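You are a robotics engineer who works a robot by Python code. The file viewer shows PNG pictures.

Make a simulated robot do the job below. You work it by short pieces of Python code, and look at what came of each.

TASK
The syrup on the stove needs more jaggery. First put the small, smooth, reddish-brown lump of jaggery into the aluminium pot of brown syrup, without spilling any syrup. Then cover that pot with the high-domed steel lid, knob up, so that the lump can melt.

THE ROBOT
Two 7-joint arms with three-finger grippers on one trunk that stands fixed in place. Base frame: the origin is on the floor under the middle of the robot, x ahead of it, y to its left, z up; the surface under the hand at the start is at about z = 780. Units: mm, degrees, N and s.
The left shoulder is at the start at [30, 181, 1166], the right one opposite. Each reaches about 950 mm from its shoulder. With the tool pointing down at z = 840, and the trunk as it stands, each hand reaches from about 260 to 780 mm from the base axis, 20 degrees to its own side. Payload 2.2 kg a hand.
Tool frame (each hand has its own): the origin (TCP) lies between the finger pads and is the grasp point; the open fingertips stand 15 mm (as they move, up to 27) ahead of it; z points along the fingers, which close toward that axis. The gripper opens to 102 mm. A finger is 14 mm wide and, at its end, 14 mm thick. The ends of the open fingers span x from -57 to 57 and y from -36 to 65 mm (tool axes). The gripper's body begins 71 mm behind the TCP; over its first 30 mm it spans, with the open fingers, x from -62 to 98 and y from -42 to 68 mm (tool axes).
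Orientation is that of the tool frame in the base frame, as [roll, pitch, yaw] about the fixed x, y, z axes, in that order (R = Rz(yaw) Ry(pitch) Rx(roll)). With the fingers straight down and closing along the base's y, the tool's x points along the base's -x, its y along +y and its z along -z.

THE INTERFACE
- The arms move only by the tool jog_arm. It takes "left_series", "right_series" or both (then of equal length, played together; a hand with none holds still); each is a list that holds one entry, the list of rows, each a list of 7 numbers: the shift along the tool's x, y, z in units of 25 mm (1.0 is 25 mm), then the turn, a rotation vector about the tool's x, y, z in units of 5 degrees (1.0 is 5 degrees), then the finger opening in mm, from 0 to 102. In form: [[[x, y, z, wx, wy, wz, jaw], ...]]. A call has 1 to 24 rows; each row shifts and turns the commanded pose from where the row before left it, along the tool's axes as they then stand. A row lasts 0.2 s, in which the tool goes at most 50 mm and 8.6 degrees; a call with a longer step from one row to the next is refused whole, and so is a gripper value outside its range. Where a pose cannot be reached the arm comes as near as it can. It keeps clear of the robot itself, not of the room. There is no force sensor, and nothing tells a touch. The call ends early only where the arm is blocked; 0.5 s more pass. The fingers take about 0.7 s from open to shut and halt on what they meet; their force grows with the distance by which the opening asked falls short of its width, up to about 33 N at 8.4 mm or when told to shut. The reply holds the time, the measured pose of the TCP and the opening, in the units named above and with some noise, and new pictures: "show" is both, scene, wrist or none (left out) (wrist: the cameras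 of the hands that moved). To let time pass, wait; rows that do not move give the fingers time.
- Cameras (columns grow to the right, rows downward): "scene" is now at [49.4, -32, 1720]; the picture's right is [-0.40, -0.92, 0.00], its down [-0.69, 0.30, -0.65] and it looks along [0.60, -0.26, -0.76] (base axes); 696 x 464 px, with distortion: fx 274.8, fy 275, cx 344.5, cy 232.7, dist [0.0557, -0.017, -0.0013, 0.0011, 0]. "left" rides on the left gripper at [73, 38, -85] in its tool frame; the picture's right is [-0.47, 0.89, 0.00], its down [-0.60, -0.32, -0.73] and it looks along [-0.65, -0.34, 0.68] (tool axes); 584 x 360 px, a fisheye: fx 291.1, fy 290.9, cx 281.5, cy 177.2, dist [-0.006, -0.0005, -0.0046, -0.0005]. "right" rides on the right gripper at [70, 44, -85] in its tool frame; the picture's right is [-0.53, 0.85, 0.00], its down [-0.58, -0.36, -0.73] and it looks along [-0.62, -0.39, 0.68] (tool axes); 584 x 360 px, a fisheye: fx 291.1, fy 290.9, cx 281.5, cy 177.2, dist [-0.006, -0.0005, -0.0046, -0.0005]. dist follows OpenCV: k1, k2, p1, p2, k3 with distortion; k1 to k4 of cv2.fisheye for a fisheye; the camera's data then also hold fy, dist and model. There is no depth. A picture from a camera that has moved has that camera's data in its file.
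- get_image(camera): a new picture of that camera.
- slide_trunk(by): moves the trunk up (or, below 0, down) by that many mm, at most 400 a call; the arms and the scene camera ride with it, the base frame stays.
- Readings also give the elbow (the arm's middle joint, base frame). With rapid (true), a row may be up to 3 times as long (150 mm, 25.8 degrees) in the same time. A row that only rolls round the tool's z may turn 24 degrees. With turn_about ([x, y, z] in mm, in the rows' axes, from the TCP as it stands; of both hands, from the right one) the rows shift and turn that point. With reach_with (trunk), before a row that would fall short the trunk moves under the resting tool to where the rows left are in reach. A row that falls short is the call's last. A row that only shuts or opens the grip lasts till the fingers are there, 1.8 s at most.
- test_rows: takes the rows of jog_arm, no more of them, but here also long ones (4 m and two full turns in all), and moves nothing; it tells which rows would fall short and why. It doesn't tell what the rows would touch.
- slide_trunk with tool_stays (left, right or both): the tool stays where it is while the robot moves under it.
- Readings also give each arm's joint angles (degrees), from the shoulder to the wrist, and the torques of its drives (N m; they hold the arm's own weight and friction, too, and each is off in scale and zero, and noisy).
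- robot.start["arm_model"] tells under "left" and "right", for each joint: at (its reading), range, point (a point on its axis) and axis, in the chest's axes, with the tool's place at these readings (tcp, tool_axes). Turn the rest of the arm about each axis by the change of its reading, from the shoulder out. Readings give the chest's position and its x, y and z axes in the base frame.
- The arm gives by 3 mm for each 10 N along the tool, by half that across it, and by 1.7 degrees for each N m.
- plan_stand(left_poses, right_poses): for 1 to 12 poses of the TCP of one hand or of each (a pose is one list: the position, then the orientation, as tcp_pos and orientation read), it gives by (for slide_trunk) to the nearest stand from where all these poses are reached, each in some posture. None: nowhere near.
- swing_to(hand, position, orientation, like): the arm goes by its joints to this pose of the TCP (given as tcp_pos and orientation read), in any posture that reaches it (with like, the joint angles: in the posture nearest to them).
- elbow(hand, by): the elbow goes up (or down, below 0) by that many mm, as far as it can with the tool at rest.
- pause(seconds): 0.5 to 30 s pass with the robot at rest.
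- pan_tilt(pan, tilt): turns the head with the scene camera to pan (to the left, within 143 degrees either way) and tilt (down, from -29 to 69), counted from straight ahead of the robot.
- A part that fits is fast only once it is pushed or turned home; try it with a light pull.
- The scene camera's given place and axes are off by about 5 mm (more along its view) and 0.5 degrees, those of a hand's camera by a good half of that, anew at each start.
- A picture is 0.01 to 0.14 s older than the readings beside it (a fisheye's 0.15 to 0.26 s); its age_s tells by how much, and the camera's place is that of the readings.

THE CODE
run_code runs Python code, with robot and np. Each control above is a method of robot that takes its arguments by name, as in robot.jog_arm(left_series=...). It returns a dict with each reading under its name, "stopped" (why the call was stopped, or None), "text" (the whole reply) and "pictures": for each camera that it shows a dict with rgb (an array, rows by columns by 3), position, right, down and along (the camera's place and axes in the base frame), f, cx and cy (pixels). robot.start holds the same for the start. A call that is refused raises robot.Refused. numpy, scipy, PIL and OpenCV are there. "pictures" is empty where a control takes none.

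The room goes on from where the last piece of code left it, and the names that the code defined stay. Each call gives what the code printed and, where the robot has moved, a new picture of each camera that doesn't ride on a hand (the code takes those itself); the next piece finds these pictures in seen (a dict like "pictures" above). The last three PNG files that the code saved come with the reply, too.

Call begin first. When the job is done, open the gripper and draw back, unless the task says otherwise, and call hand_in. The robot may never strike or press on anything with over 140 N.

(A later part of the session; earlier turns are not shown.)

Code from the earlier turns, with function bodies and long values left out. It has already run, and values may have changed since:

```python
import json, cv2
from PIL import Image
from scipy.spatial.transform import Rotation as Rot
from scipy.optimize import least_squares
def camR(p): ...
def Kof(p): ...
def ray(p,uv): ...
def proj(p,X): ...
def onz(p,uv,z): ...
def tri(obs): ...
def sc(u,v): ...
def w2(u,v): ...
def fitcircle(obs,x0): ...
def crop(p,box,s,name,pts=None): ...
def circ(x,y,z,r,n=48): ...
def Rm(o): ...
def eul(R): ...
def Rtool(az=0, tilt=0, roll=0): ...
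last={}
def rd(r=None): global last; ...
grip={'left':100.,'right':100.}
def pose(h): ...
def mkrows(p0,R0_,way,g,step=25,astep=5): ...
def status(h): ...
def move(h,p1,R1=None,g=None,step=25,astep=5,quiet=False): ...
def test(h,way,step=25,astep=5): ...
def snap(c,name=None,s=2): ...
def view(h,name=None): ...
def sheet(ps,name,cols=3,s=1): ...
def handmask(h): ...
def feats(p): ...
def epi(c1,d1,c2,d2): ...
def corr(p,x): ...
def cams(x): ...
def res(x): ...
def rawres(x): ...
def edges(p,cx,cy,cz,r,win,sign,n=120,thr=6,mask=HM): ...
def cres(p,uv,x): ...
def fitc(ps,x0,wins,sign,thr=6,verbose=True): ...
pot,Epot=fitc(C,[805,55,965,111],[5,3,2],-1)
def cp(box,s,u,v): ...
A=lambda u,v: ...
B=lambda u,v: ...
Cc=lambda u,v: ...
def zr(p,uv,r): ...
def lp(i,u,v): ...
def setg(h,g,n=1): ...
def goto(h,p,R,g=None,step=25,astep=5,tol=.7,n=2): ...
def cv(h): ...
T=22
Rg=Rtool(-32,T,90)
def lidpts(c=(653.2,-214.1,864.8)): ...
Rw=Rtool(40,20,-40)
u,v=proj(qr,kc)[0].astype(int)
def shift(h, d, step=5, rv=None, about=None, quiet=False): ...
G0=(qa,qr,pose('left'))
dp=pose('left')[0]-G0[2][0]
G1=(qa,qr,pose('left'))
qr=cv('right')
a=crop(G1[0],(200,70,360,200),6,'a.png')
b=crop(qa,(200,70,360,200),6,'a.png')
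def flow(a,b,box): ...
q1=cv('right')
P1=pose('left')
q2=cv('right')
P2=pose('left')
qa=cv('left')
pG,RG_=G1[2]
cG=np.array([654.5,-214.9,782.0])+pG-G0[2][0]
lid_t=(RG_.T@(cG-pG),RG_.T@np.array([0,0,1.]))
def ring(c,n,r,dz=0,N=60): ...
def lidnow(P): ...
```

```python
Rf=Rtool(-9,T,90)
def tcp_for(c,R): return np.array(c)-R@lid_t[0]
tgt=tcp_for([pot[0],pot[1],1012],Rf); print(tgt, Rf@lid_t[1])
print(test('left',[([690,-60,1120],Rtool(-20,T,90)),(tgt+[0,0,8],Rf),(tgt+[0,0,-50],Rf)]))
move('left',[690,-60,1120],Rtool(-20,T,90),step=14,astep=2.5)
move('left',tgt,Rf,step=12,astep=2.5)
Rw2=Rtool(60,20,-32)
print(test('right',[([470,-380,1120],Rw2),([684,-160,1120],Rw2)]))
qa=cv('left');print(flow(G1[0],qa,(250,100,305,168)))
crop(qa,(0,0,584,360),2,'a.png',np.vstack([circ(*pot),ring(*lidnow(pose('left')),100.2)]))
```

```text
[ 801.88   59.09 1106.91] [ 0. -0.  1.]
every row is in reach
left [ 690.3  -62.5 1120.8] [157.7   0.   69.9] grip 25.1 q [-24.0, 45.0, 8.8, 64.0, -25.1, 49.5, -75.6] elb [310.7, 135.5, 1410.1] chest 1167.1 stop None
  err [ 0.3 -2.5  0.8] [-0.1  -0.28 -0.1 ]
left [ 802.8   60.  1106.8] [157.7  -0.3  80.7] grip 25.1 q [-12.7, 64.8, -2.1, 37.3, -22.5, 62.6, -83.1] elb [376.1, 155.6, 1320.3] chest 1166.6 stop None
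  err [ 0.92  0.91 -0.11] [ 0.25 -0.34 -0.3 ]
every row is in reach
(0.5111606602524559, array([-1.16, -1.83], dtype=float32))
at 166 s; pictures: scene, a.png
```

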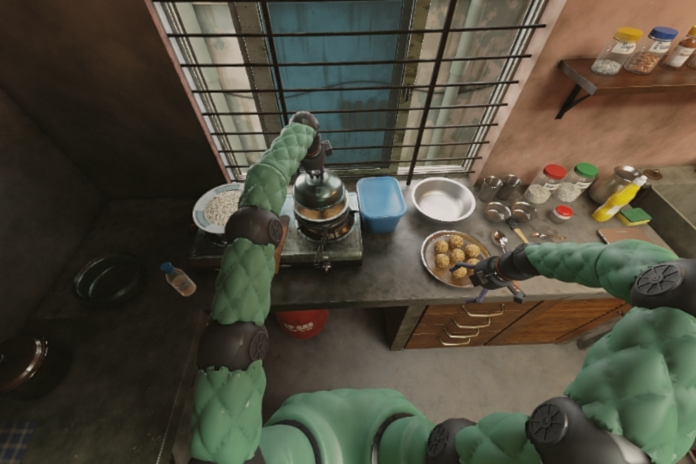

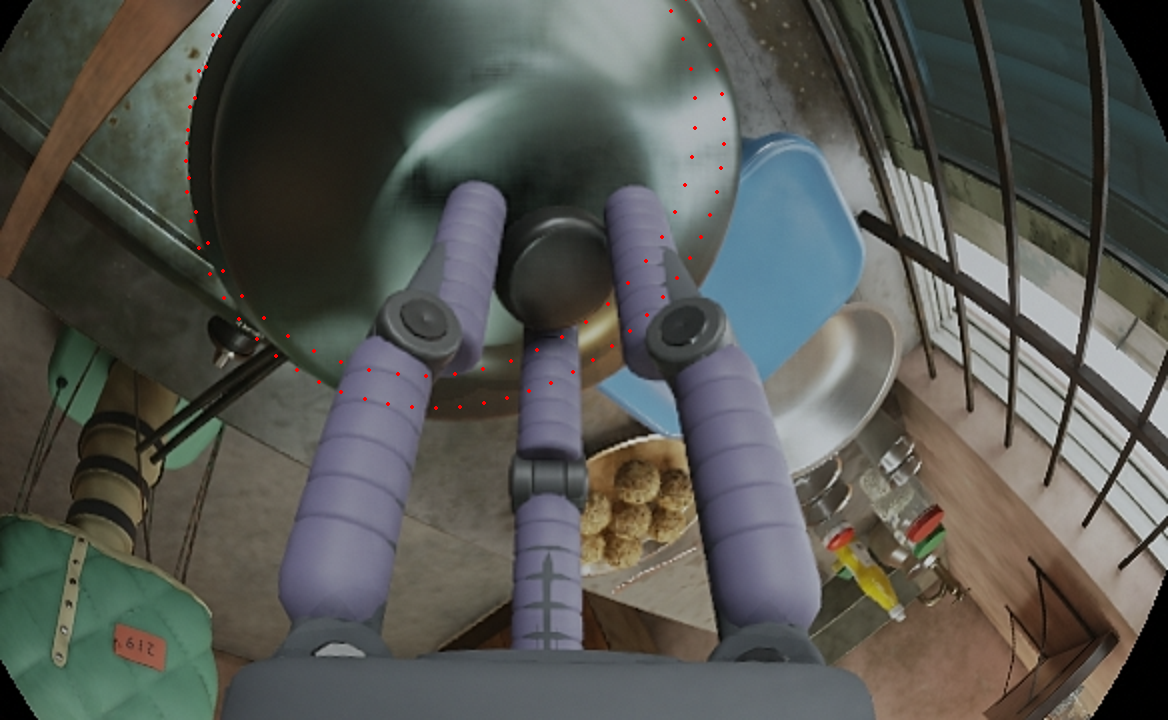

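```python
move('right',[470,-380,1120],Rw2,step=30)
move('right',[684,-160,1120],Rw2,step=20)
move('left',tcp_for([pot[0],pot[1],991],Rf),Rf,step=5)
qa=cv('left');qr=cv('right');qs=snap('scene')
c,n=lidnow(pose('left'));print(c,n)
crop(qa,(60,0,400,240),4,'a.png',np.vstack([circ(*pot),ring(c,n,100.2)]))
u,v=proj(qr,pot[:3])[0].astype(int);print(u,v)
crop(qr,(u-110,v-70,u+110,v+100),7,'b.png',np.vstack([circ(*pot),ring(c,n,100.2)]))
crop(qs,(280,150,370,240),12,'c.png')
```

```text
right [ 468.9 -379.7 1119. ] [-168.8   16.8  -86.7] grip 99.9 q [25.7, 0.4, 20.4, 92.0, 2.4, 56.7, -120.5] elb [123.1, -345.3, 1480.5] chest 1166.5 stop None
  err [-1.1  0.3 -1. ] [-0.04 -0.27 -0.4 ]
right [ 683.9 -157.2 1121.3] [-169.    17.1  -85.9] grip 99.9 q [-1.5, 34.0, 14.3, 60.4, -2.8, 61.5, -91.6] elb [297.3, -261.0, 1405.2] chest 1166.4 stop None
  err [-0.1  2.8  1.3] [ 0.24 -0.06  0.45]
left [ 800.8   60.4 1087.4] [157.9  -0.1  80.8] grip 25.1 q [-12.2, 63.2, 0.0, 40.5, -23.1, 59.2, -82.0] elb [372.7, 156.5, 1319.0] chest 1166.4 stop None
  err [-1.08  1.31  1.49] [ 0.08 -0.11 -0.2 ]
[804.72  58.23 992.59] [ 0. -0.  1.]
280 141
at 177 s; pictures: scene, a.png, b.png, c.png
```

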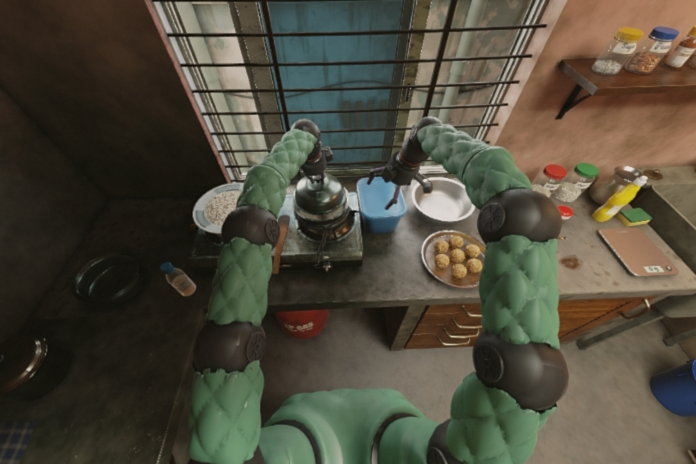

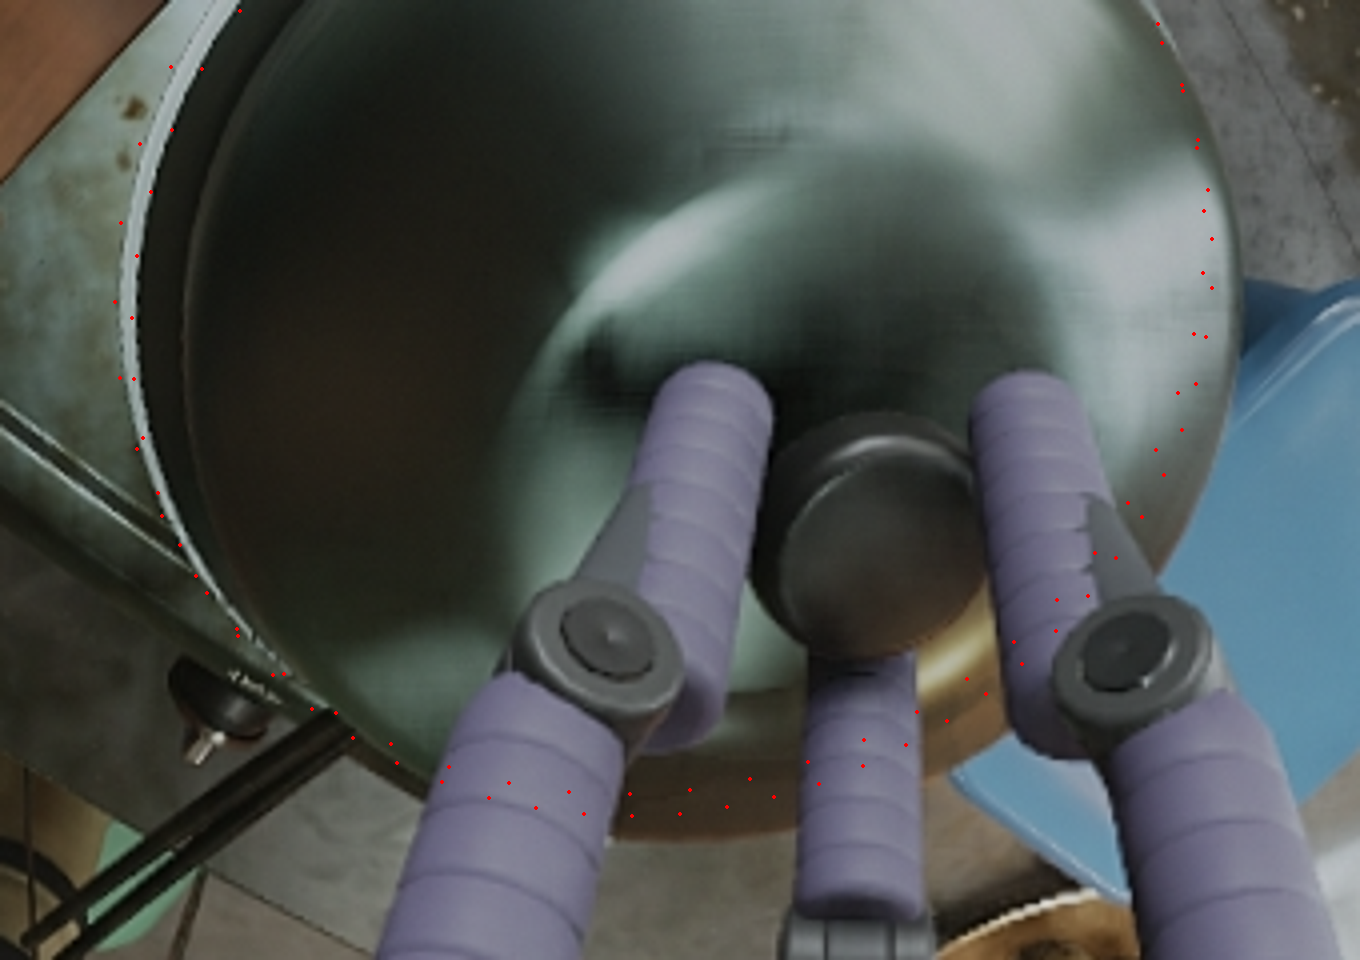

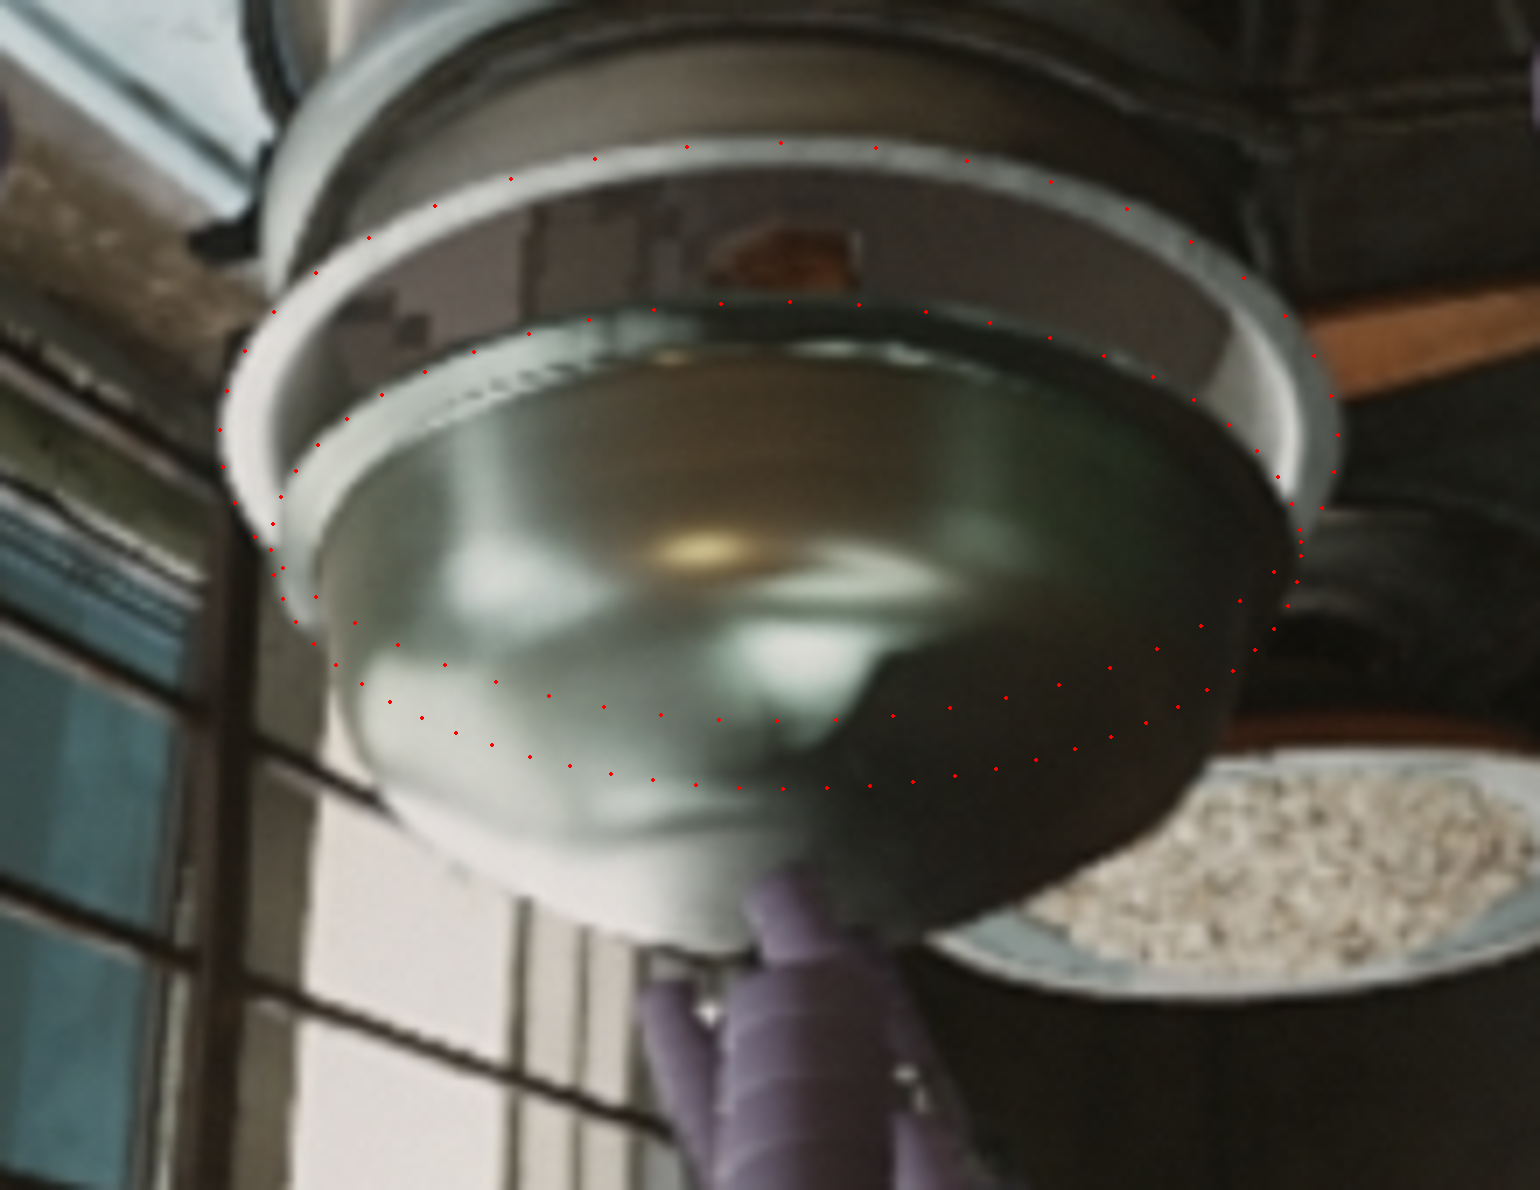

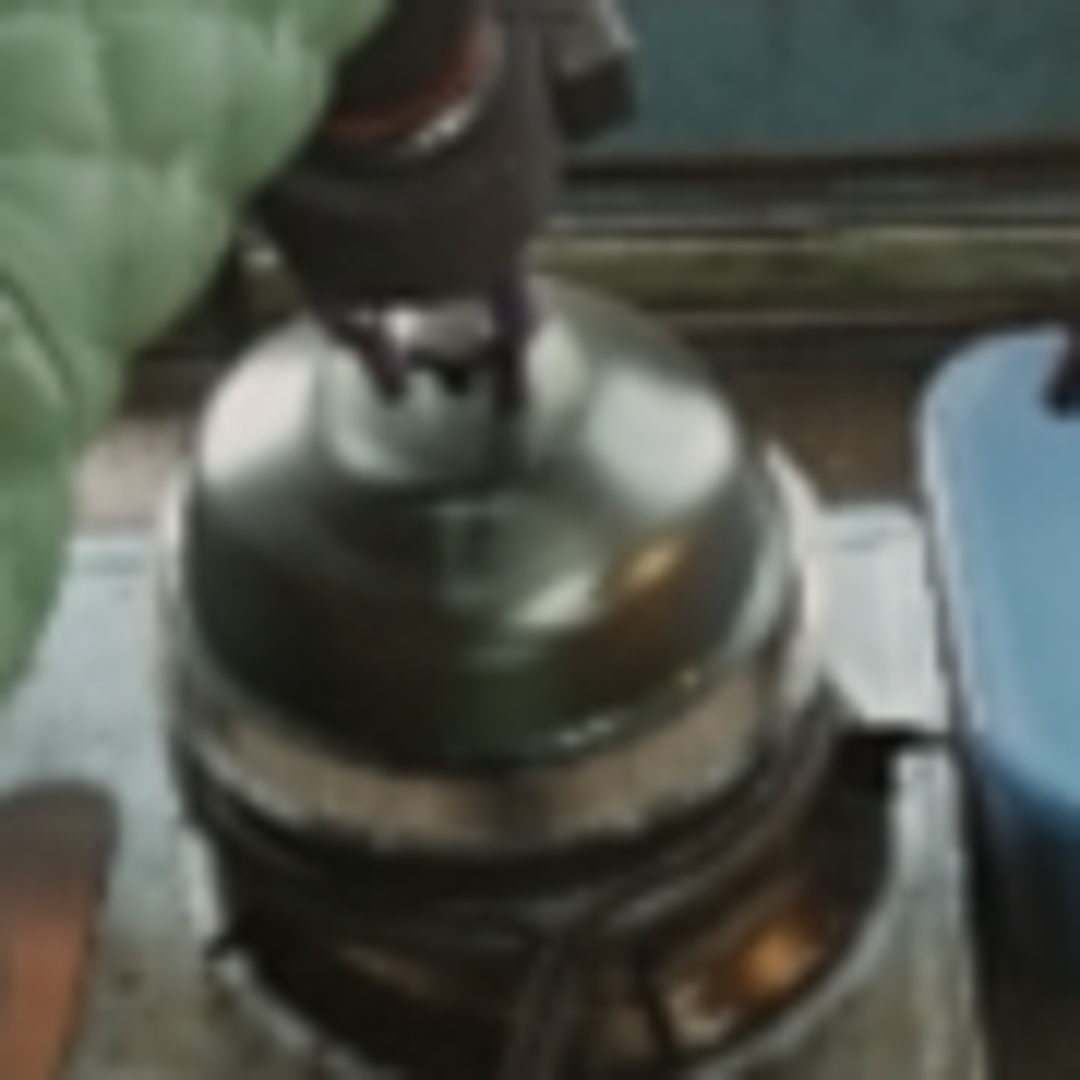

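```python
shift('left',[1.3,-1.5,-7],step=2.5)
print(lidnow(pose('left')))
shift('left',[0,0,-6],step=2)
qa=cv('left');qr=cv('right')
c,n=lidnow(pose('left'));print(c,n*57.3,last['left_joint torques'])
crop(qa,(60,0,400,240),4,'a.png',np.vstack([circ(*pot),ring(c,n,100.2)]))
crop(qr,(u-110,v-70,u+110,v+100),7,'b.png',np.vstack([circ(*pot),ring(c,n,100.2)]))
```

```text
left [ 802.    58.3 1081.6] [157.9  -0.1  80.8] grip 25.1 q [-12.1, 63.8, 0.1, 40.1, -23.2, 58.8, -81.9] elb [370.7, 158.4, 1315.6] chest 1166.4 stop None
  tq [-9.76, -28.02, -17.5, -8.23, -0.02, -0.94, -0.09]
(array([805.82,  56.03, 986.69]), array([ 0., -0.,  1.]))
left [ 803.1   59.9 1076.6] [157.9  -0.1  80.8] grip 25.1 q [-11.9, 63.9, 0.4, 40.4, -23.3, 58.1, -81.8] elb [373.6, 157.0, 1314.4] chest 1166.4 stop None
  tq [-9.99, -27.57, -17.22, -7.92, -0.11, -1.05, -0.08]
[806.82  57.63 981.59] [ 0.08 -0.11 57.3 ] [-9.1, -27.88, -17.22, -8.27, -0.09, -0.95, -0.09]
at 180 s; pictures: scene, a.png, b.png
```

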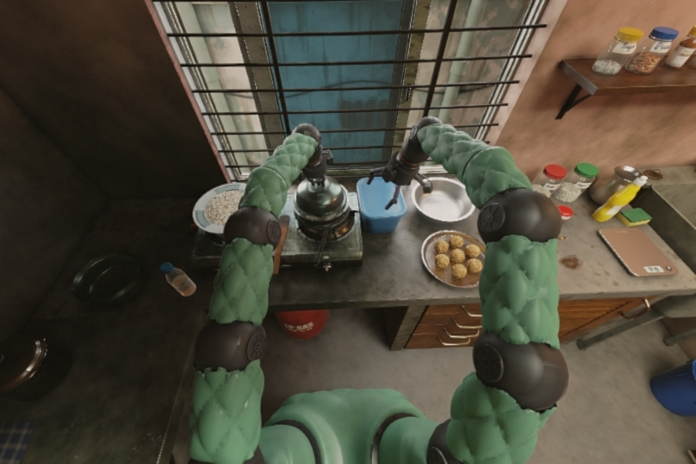

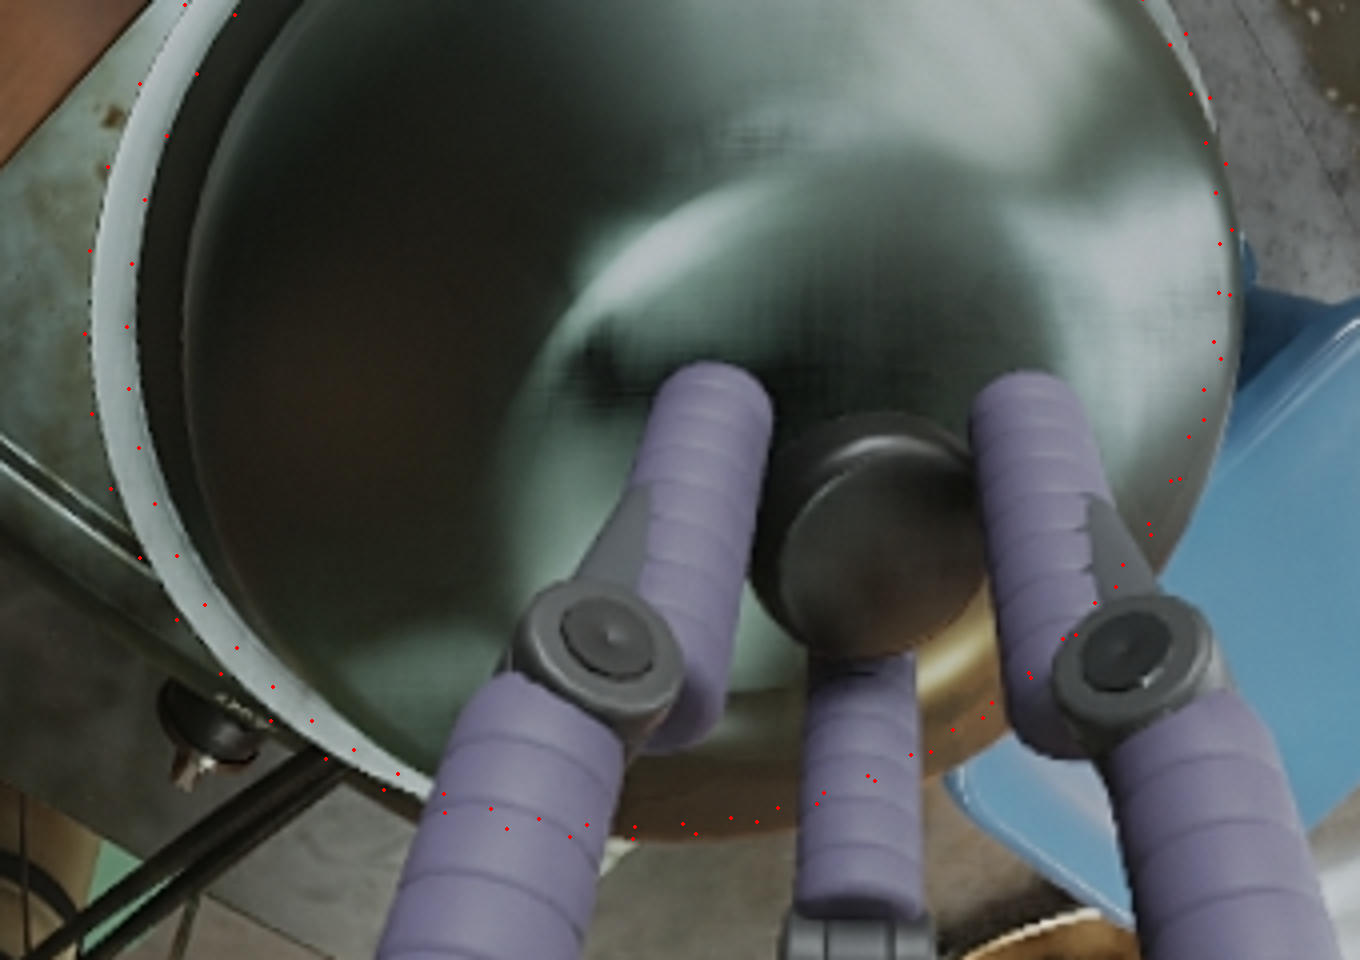

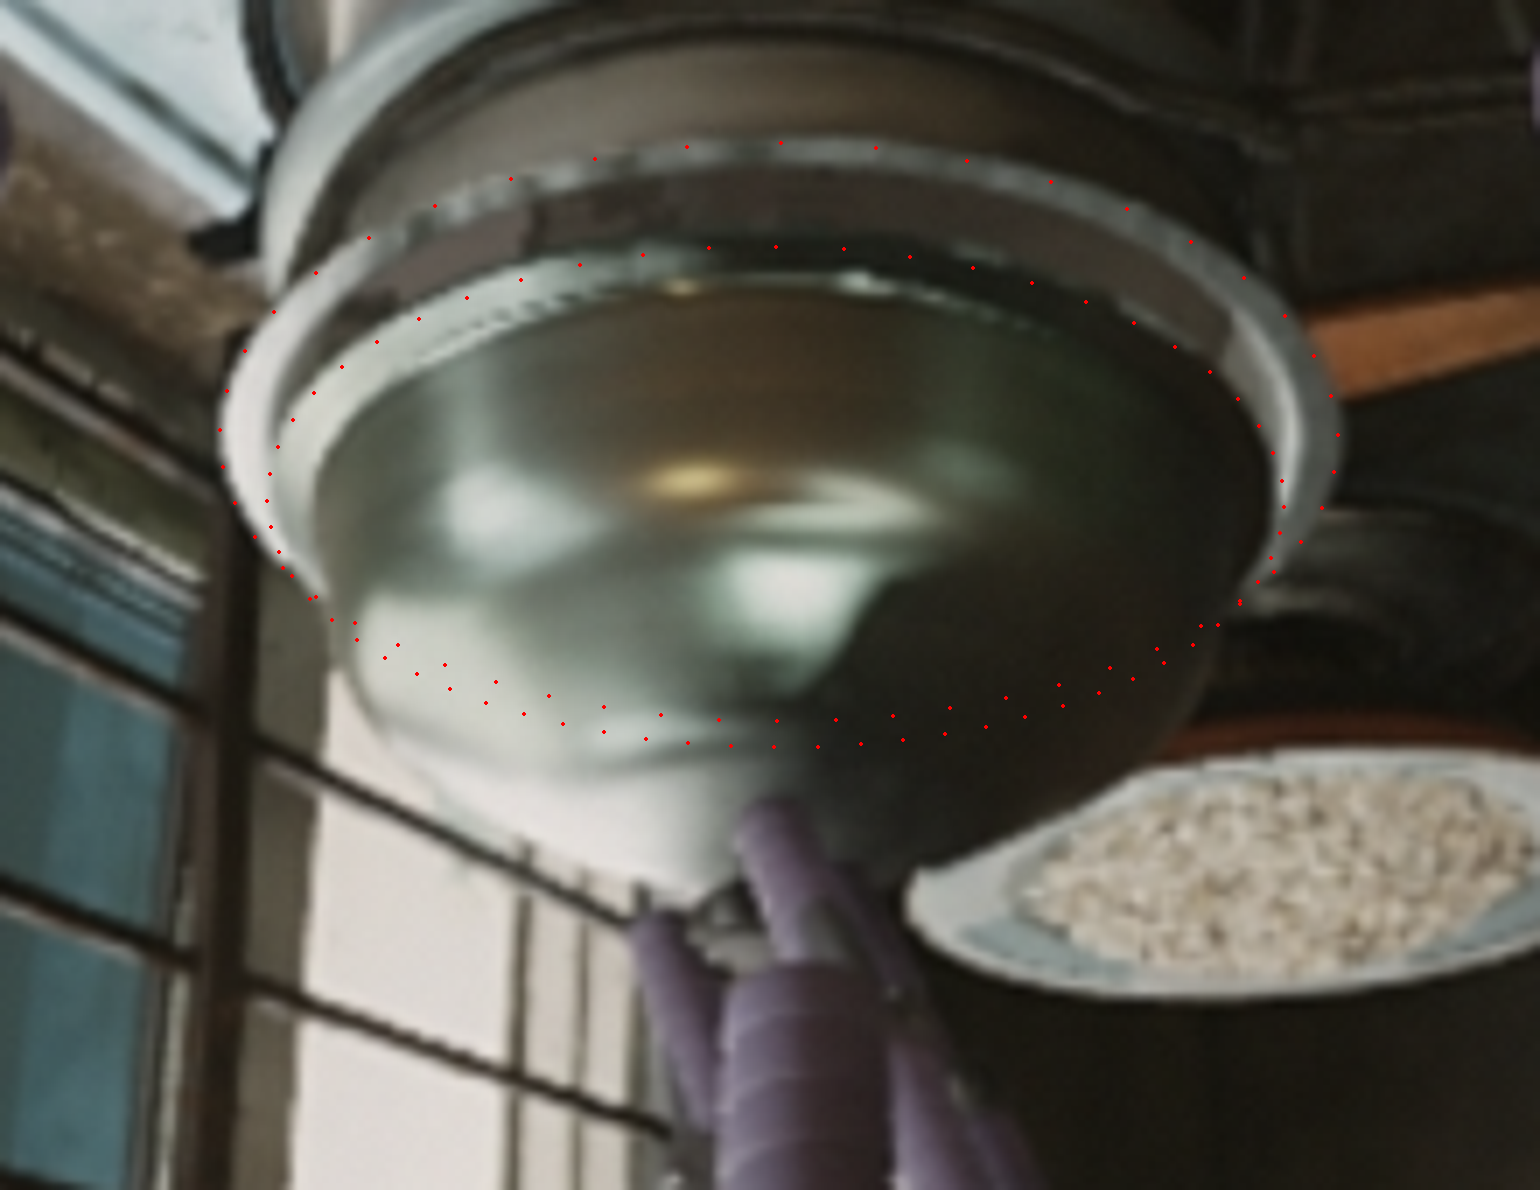

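```python
def tq(n=4):
    a=[];z=[]
    for i in range(n):
        rd(robot.pause(seconds=.5)); a.append(last['left_joint torques'])
    return np.mean(a,0)
shift('left',[-0.6,0,-2],step=1,quiet=True)
t0=tq(); print(t0,lidnow(pose('left'))[0])
for i in range(9):
    shift('left',[0,0,-2],step=1,quiet=True)
    t=tq(3); c,n=lidnow(pose('left')); print(i,c,t-t0,last['left_grip_width'],last['left_orientation'])
    if (t-t0)[1]+(t-t0)[2]+(t-t0)[3]>6: break
qa=cv('left');qr=cv('right')
crop(qa,(60,0,400,240),4,'a.png')
crop(qr,(u-110,v-70,u+110,v+100),7,'b.png')
```

```text
[ -9.99 -27.81 -17.79  -8.24  -0.07  -0.86  -0.07] [804.12  57.33 977.29]
0 [806.22  56.43 974.29] [-0.05  0.15  0.15 -0.28 -0.01 -0.04  0.  ] 25.1 [157.9, -0.1, 80.8]
1 [805.3   54.88 974.59] [ 1.54  1.63  1.69  0.49 -0.19  0.08  0.06] 25.1 [157.9, 0.0, 81.0]
2 [804.62  54.98 973.09] [ 2.24  3.14  2.66  1.1  -0.21 -0.05  0.03] 25.8 [157.8, -0.2, 81.1]
at 193 s; pictures: scene, a.png, b.png
```

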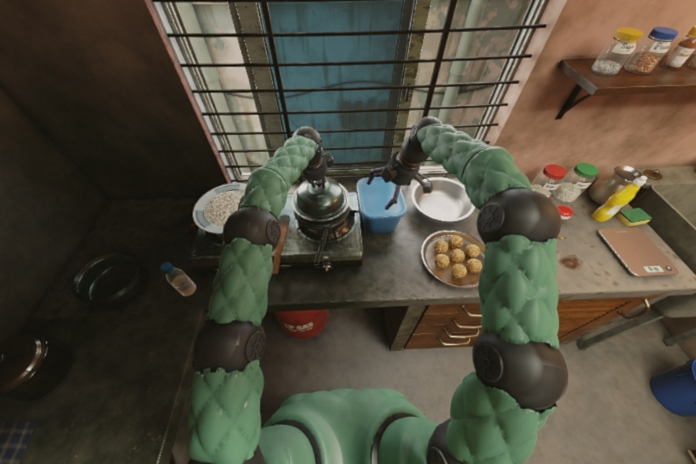

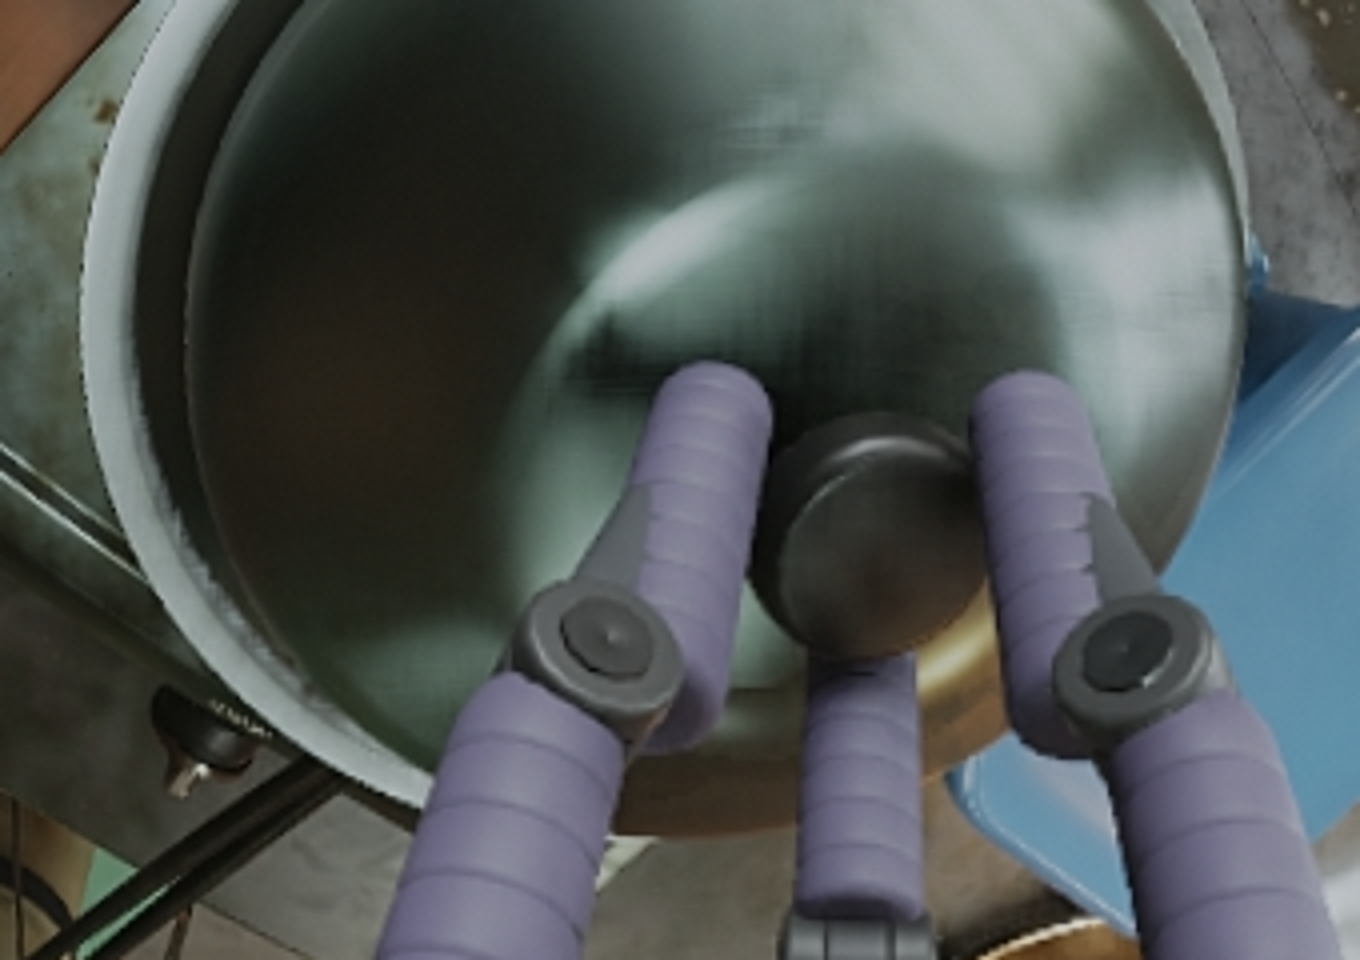

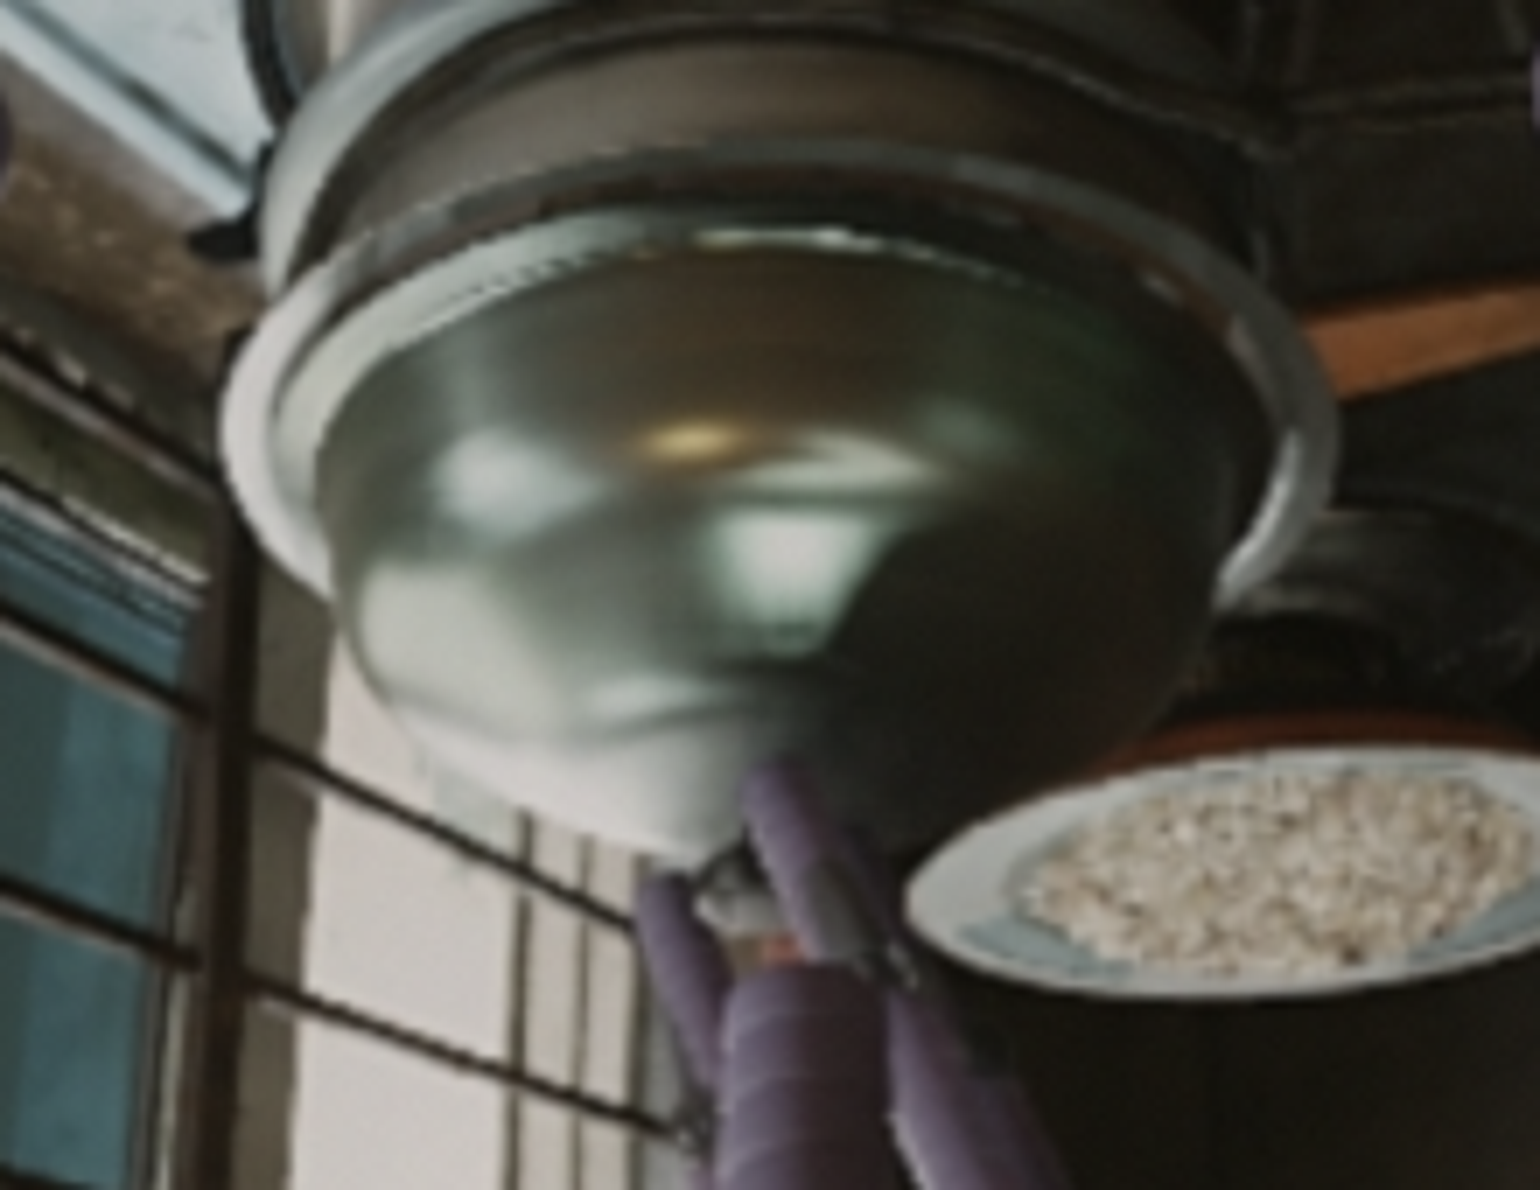

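```python
im=Image.fromarray(q2['rgb']).crop((185,270,385,330)).resize((1800,540),Image.BICUBIC)
im=Image.fromarray((255*(np.array(im)/255.)**.6).astype(np.uint8)); im.save('a.png')
im=Image.fromarray(q1['rgb']).crop((190,175,380,275)).resize((1710,900),Image.BICUBIC)
im=Image.fromarray((255*(np.array(im)/255.)**.6).astype(np.uint8)); im.save('b.png')
im=Image.fromarray(qr['rgb']).crop((u-90,v-60,u+90,v+25)).resize((1800,850),Image.BICUBIC)
im=Image.fromarray((255*(np.array(im)/255.)**.6).astype(np.uint8)); im.save('c.png')
```

```text
at 193 s; pictures: a.png, b.png, c.png
```

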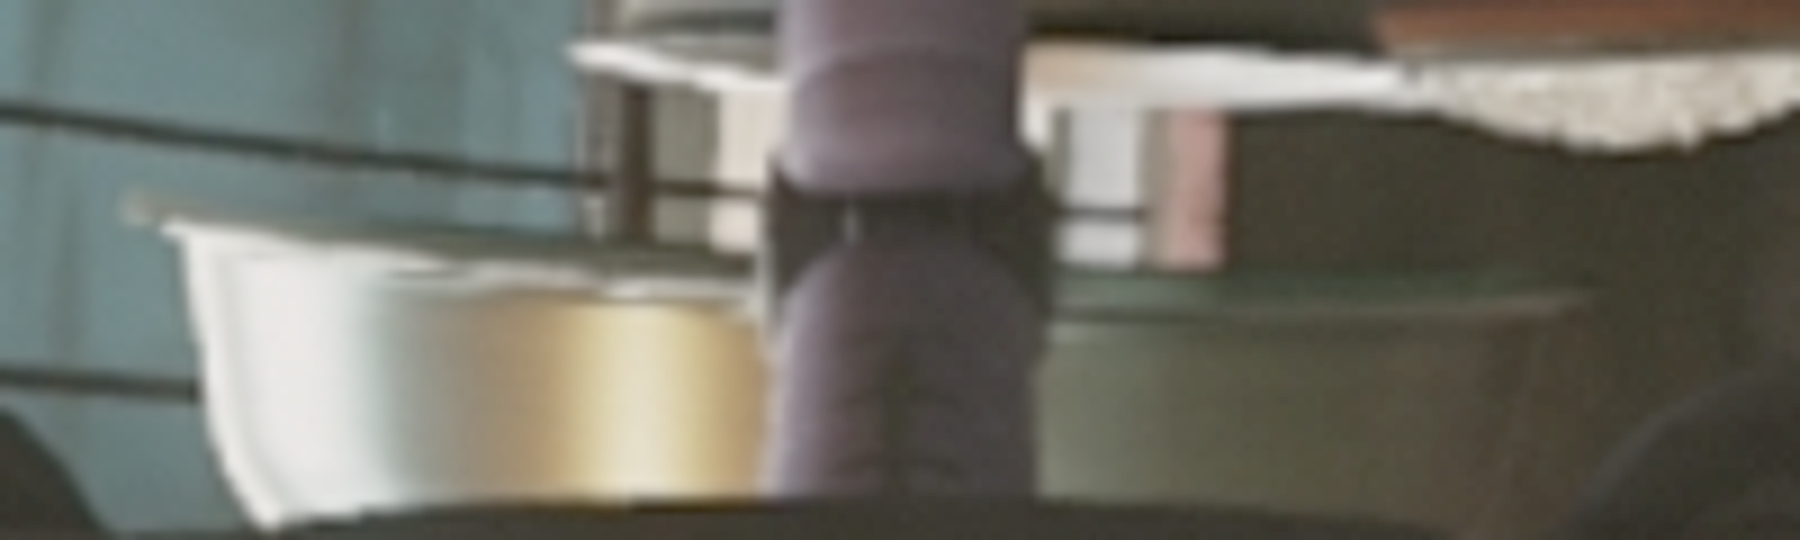

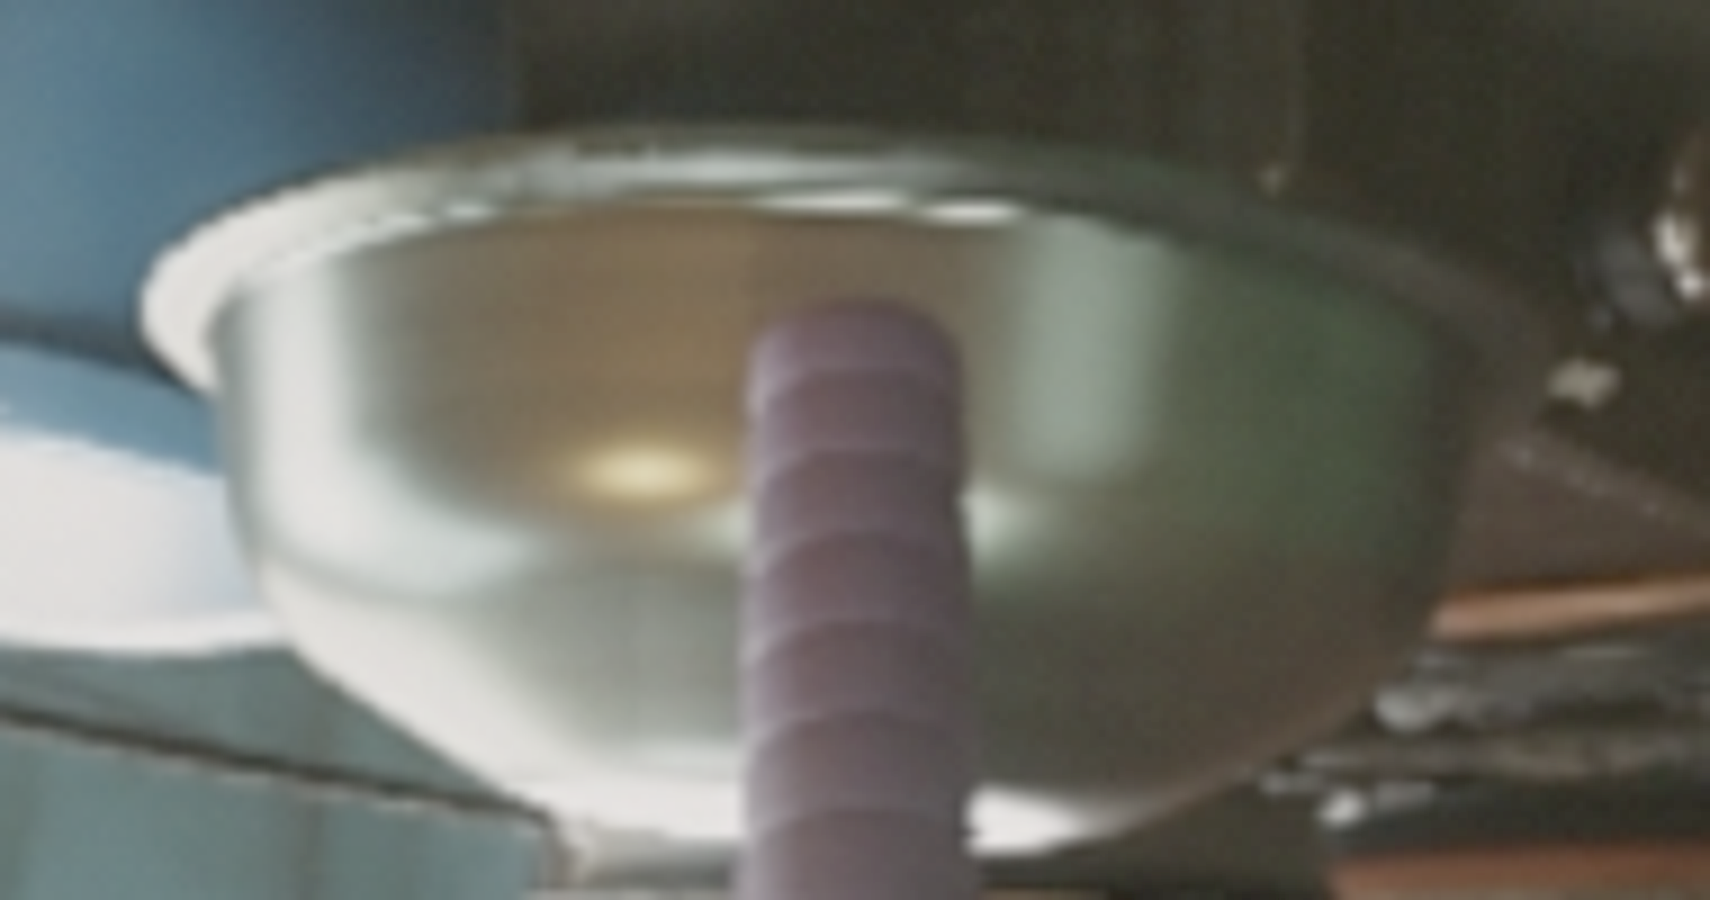

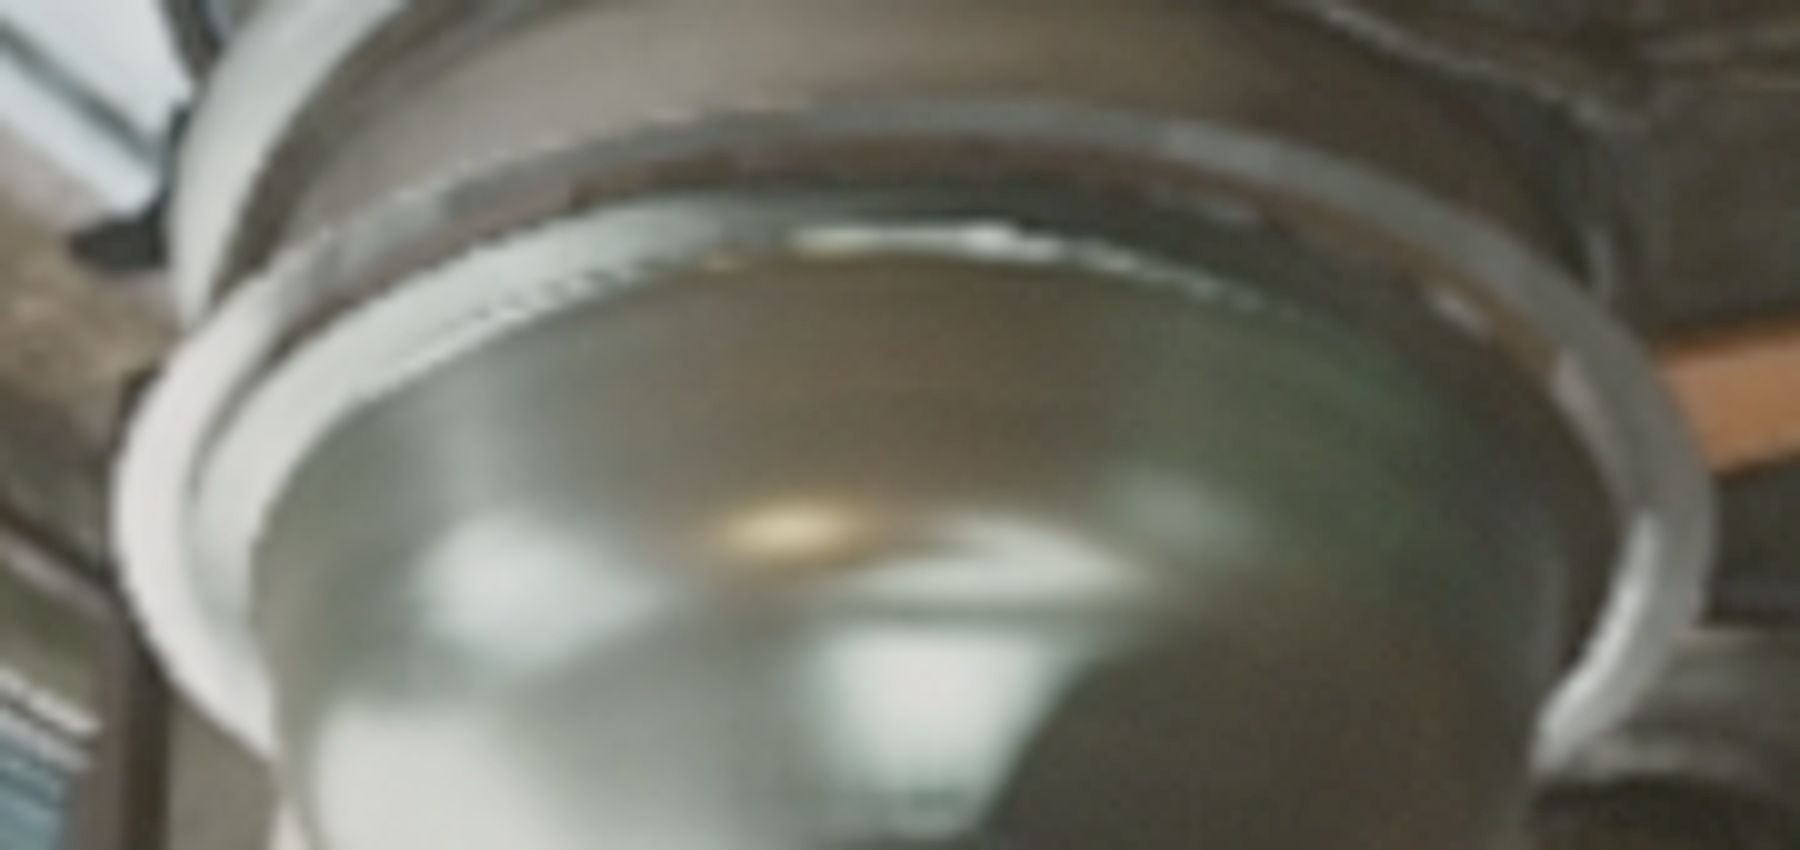

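```python
def fixcam(q,pts):
    # small shift of the camera so that the pot rim matches
    def r(x):
        qq=dict(q);qq['position']=q['position']+x
        return np.r_[cres(qq,pts,pot),x/1.0*.4]
    s=least_squares(r,np.zeros(3),loss='cauchy',f_scale=.5); qq=dict(q);qq['position']=q['position']+s.x; print('cam shift',s.x,np.median(np.abs(s.fun)),len(pts)); return qq
e1=edges(qa,*pot,3,-1,n=240,thr=15,mask=None); e1=e1[(e1[:,0]<160)|((e1[:,0]>340)&(e1[:,1]<55))]
e2=edges(qr,*pot,3,-1,n=240,thr=8,mask=None); e2=e2[e2[:,1]<v+10]
qaf=fixcam(qa,e1);qrf=fixcam(qr,e2)
La=[cp((60,0),4,*a) for a in [(248,0),(200,62),(163,135),(141,220),(132,300),(137,385),(160,470),(1155,0),(1185,40)]]
Lr=[cp((u-90,v-60),10,*a) for a in [(192,505),(215,435),(300,350),(400,287),(500,242),(620,205),(750,188),(1000,178),(1430,315),(1555,390),(1620,510),(1600,620),(1555,690),(215,590)]]
La=np.array(La);Lr=np.array(Lr)
for r0 in (100.2,101.5):
    f=lambda x:np.r_[cres(qaf,La,np.r_[x[:3],r0,x[3:]]),cres(qrf,Lr,np.r_[x[:3],r0,x[3:]])]
    s=least_squares(f,[805,56,974,0,0],loss='cauchy',f_scale=.7); print(s.x[:3],s.x[3:]*57.3,s.fun)
crop(qaf,(60,0,400,240),4,'a.png',np.vstack([circ(*pot),circ(pot[0],pot[1],973,100.2,80)]))
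crop(qrf,(u-90,v-60,u+90,v+25),10,'b.png',np.vstack([circ(*pot),circ(pot[0],pot[1],973,100.2,80)]))
```

```text
cam shift [0.76 0.11 0.22] 0.1476294523723072 73
cam shift [0.86 0.73 0.68] 0.17725467154720564 93
[807.71  58.34 973.66] [-0.64 -1.2 ] [-2.34 -0.46  0.54  0.27  0.38  0.33 -0.37 -0.06  2.14  0.35  1.    0.23
 -0.07 -0.03  0.1  -0.44  0.06 -1.29  0.61  0.26 -1.54 -2.22 -2.31]
[808.39  58.9  970.79] [-0.    0.89] [-3.4  -1.3  -0.05 -0.02  0.37  0.59  0.11 -0.14  2.07 -0.68  0.08 -0.27
 -0.2   0.08  0.38 -0.08  0.33 -1.86 -0.29 -0.43 -1.1  -0.84 -2.99]
at 193 s; pictures: a.png, b.png
```

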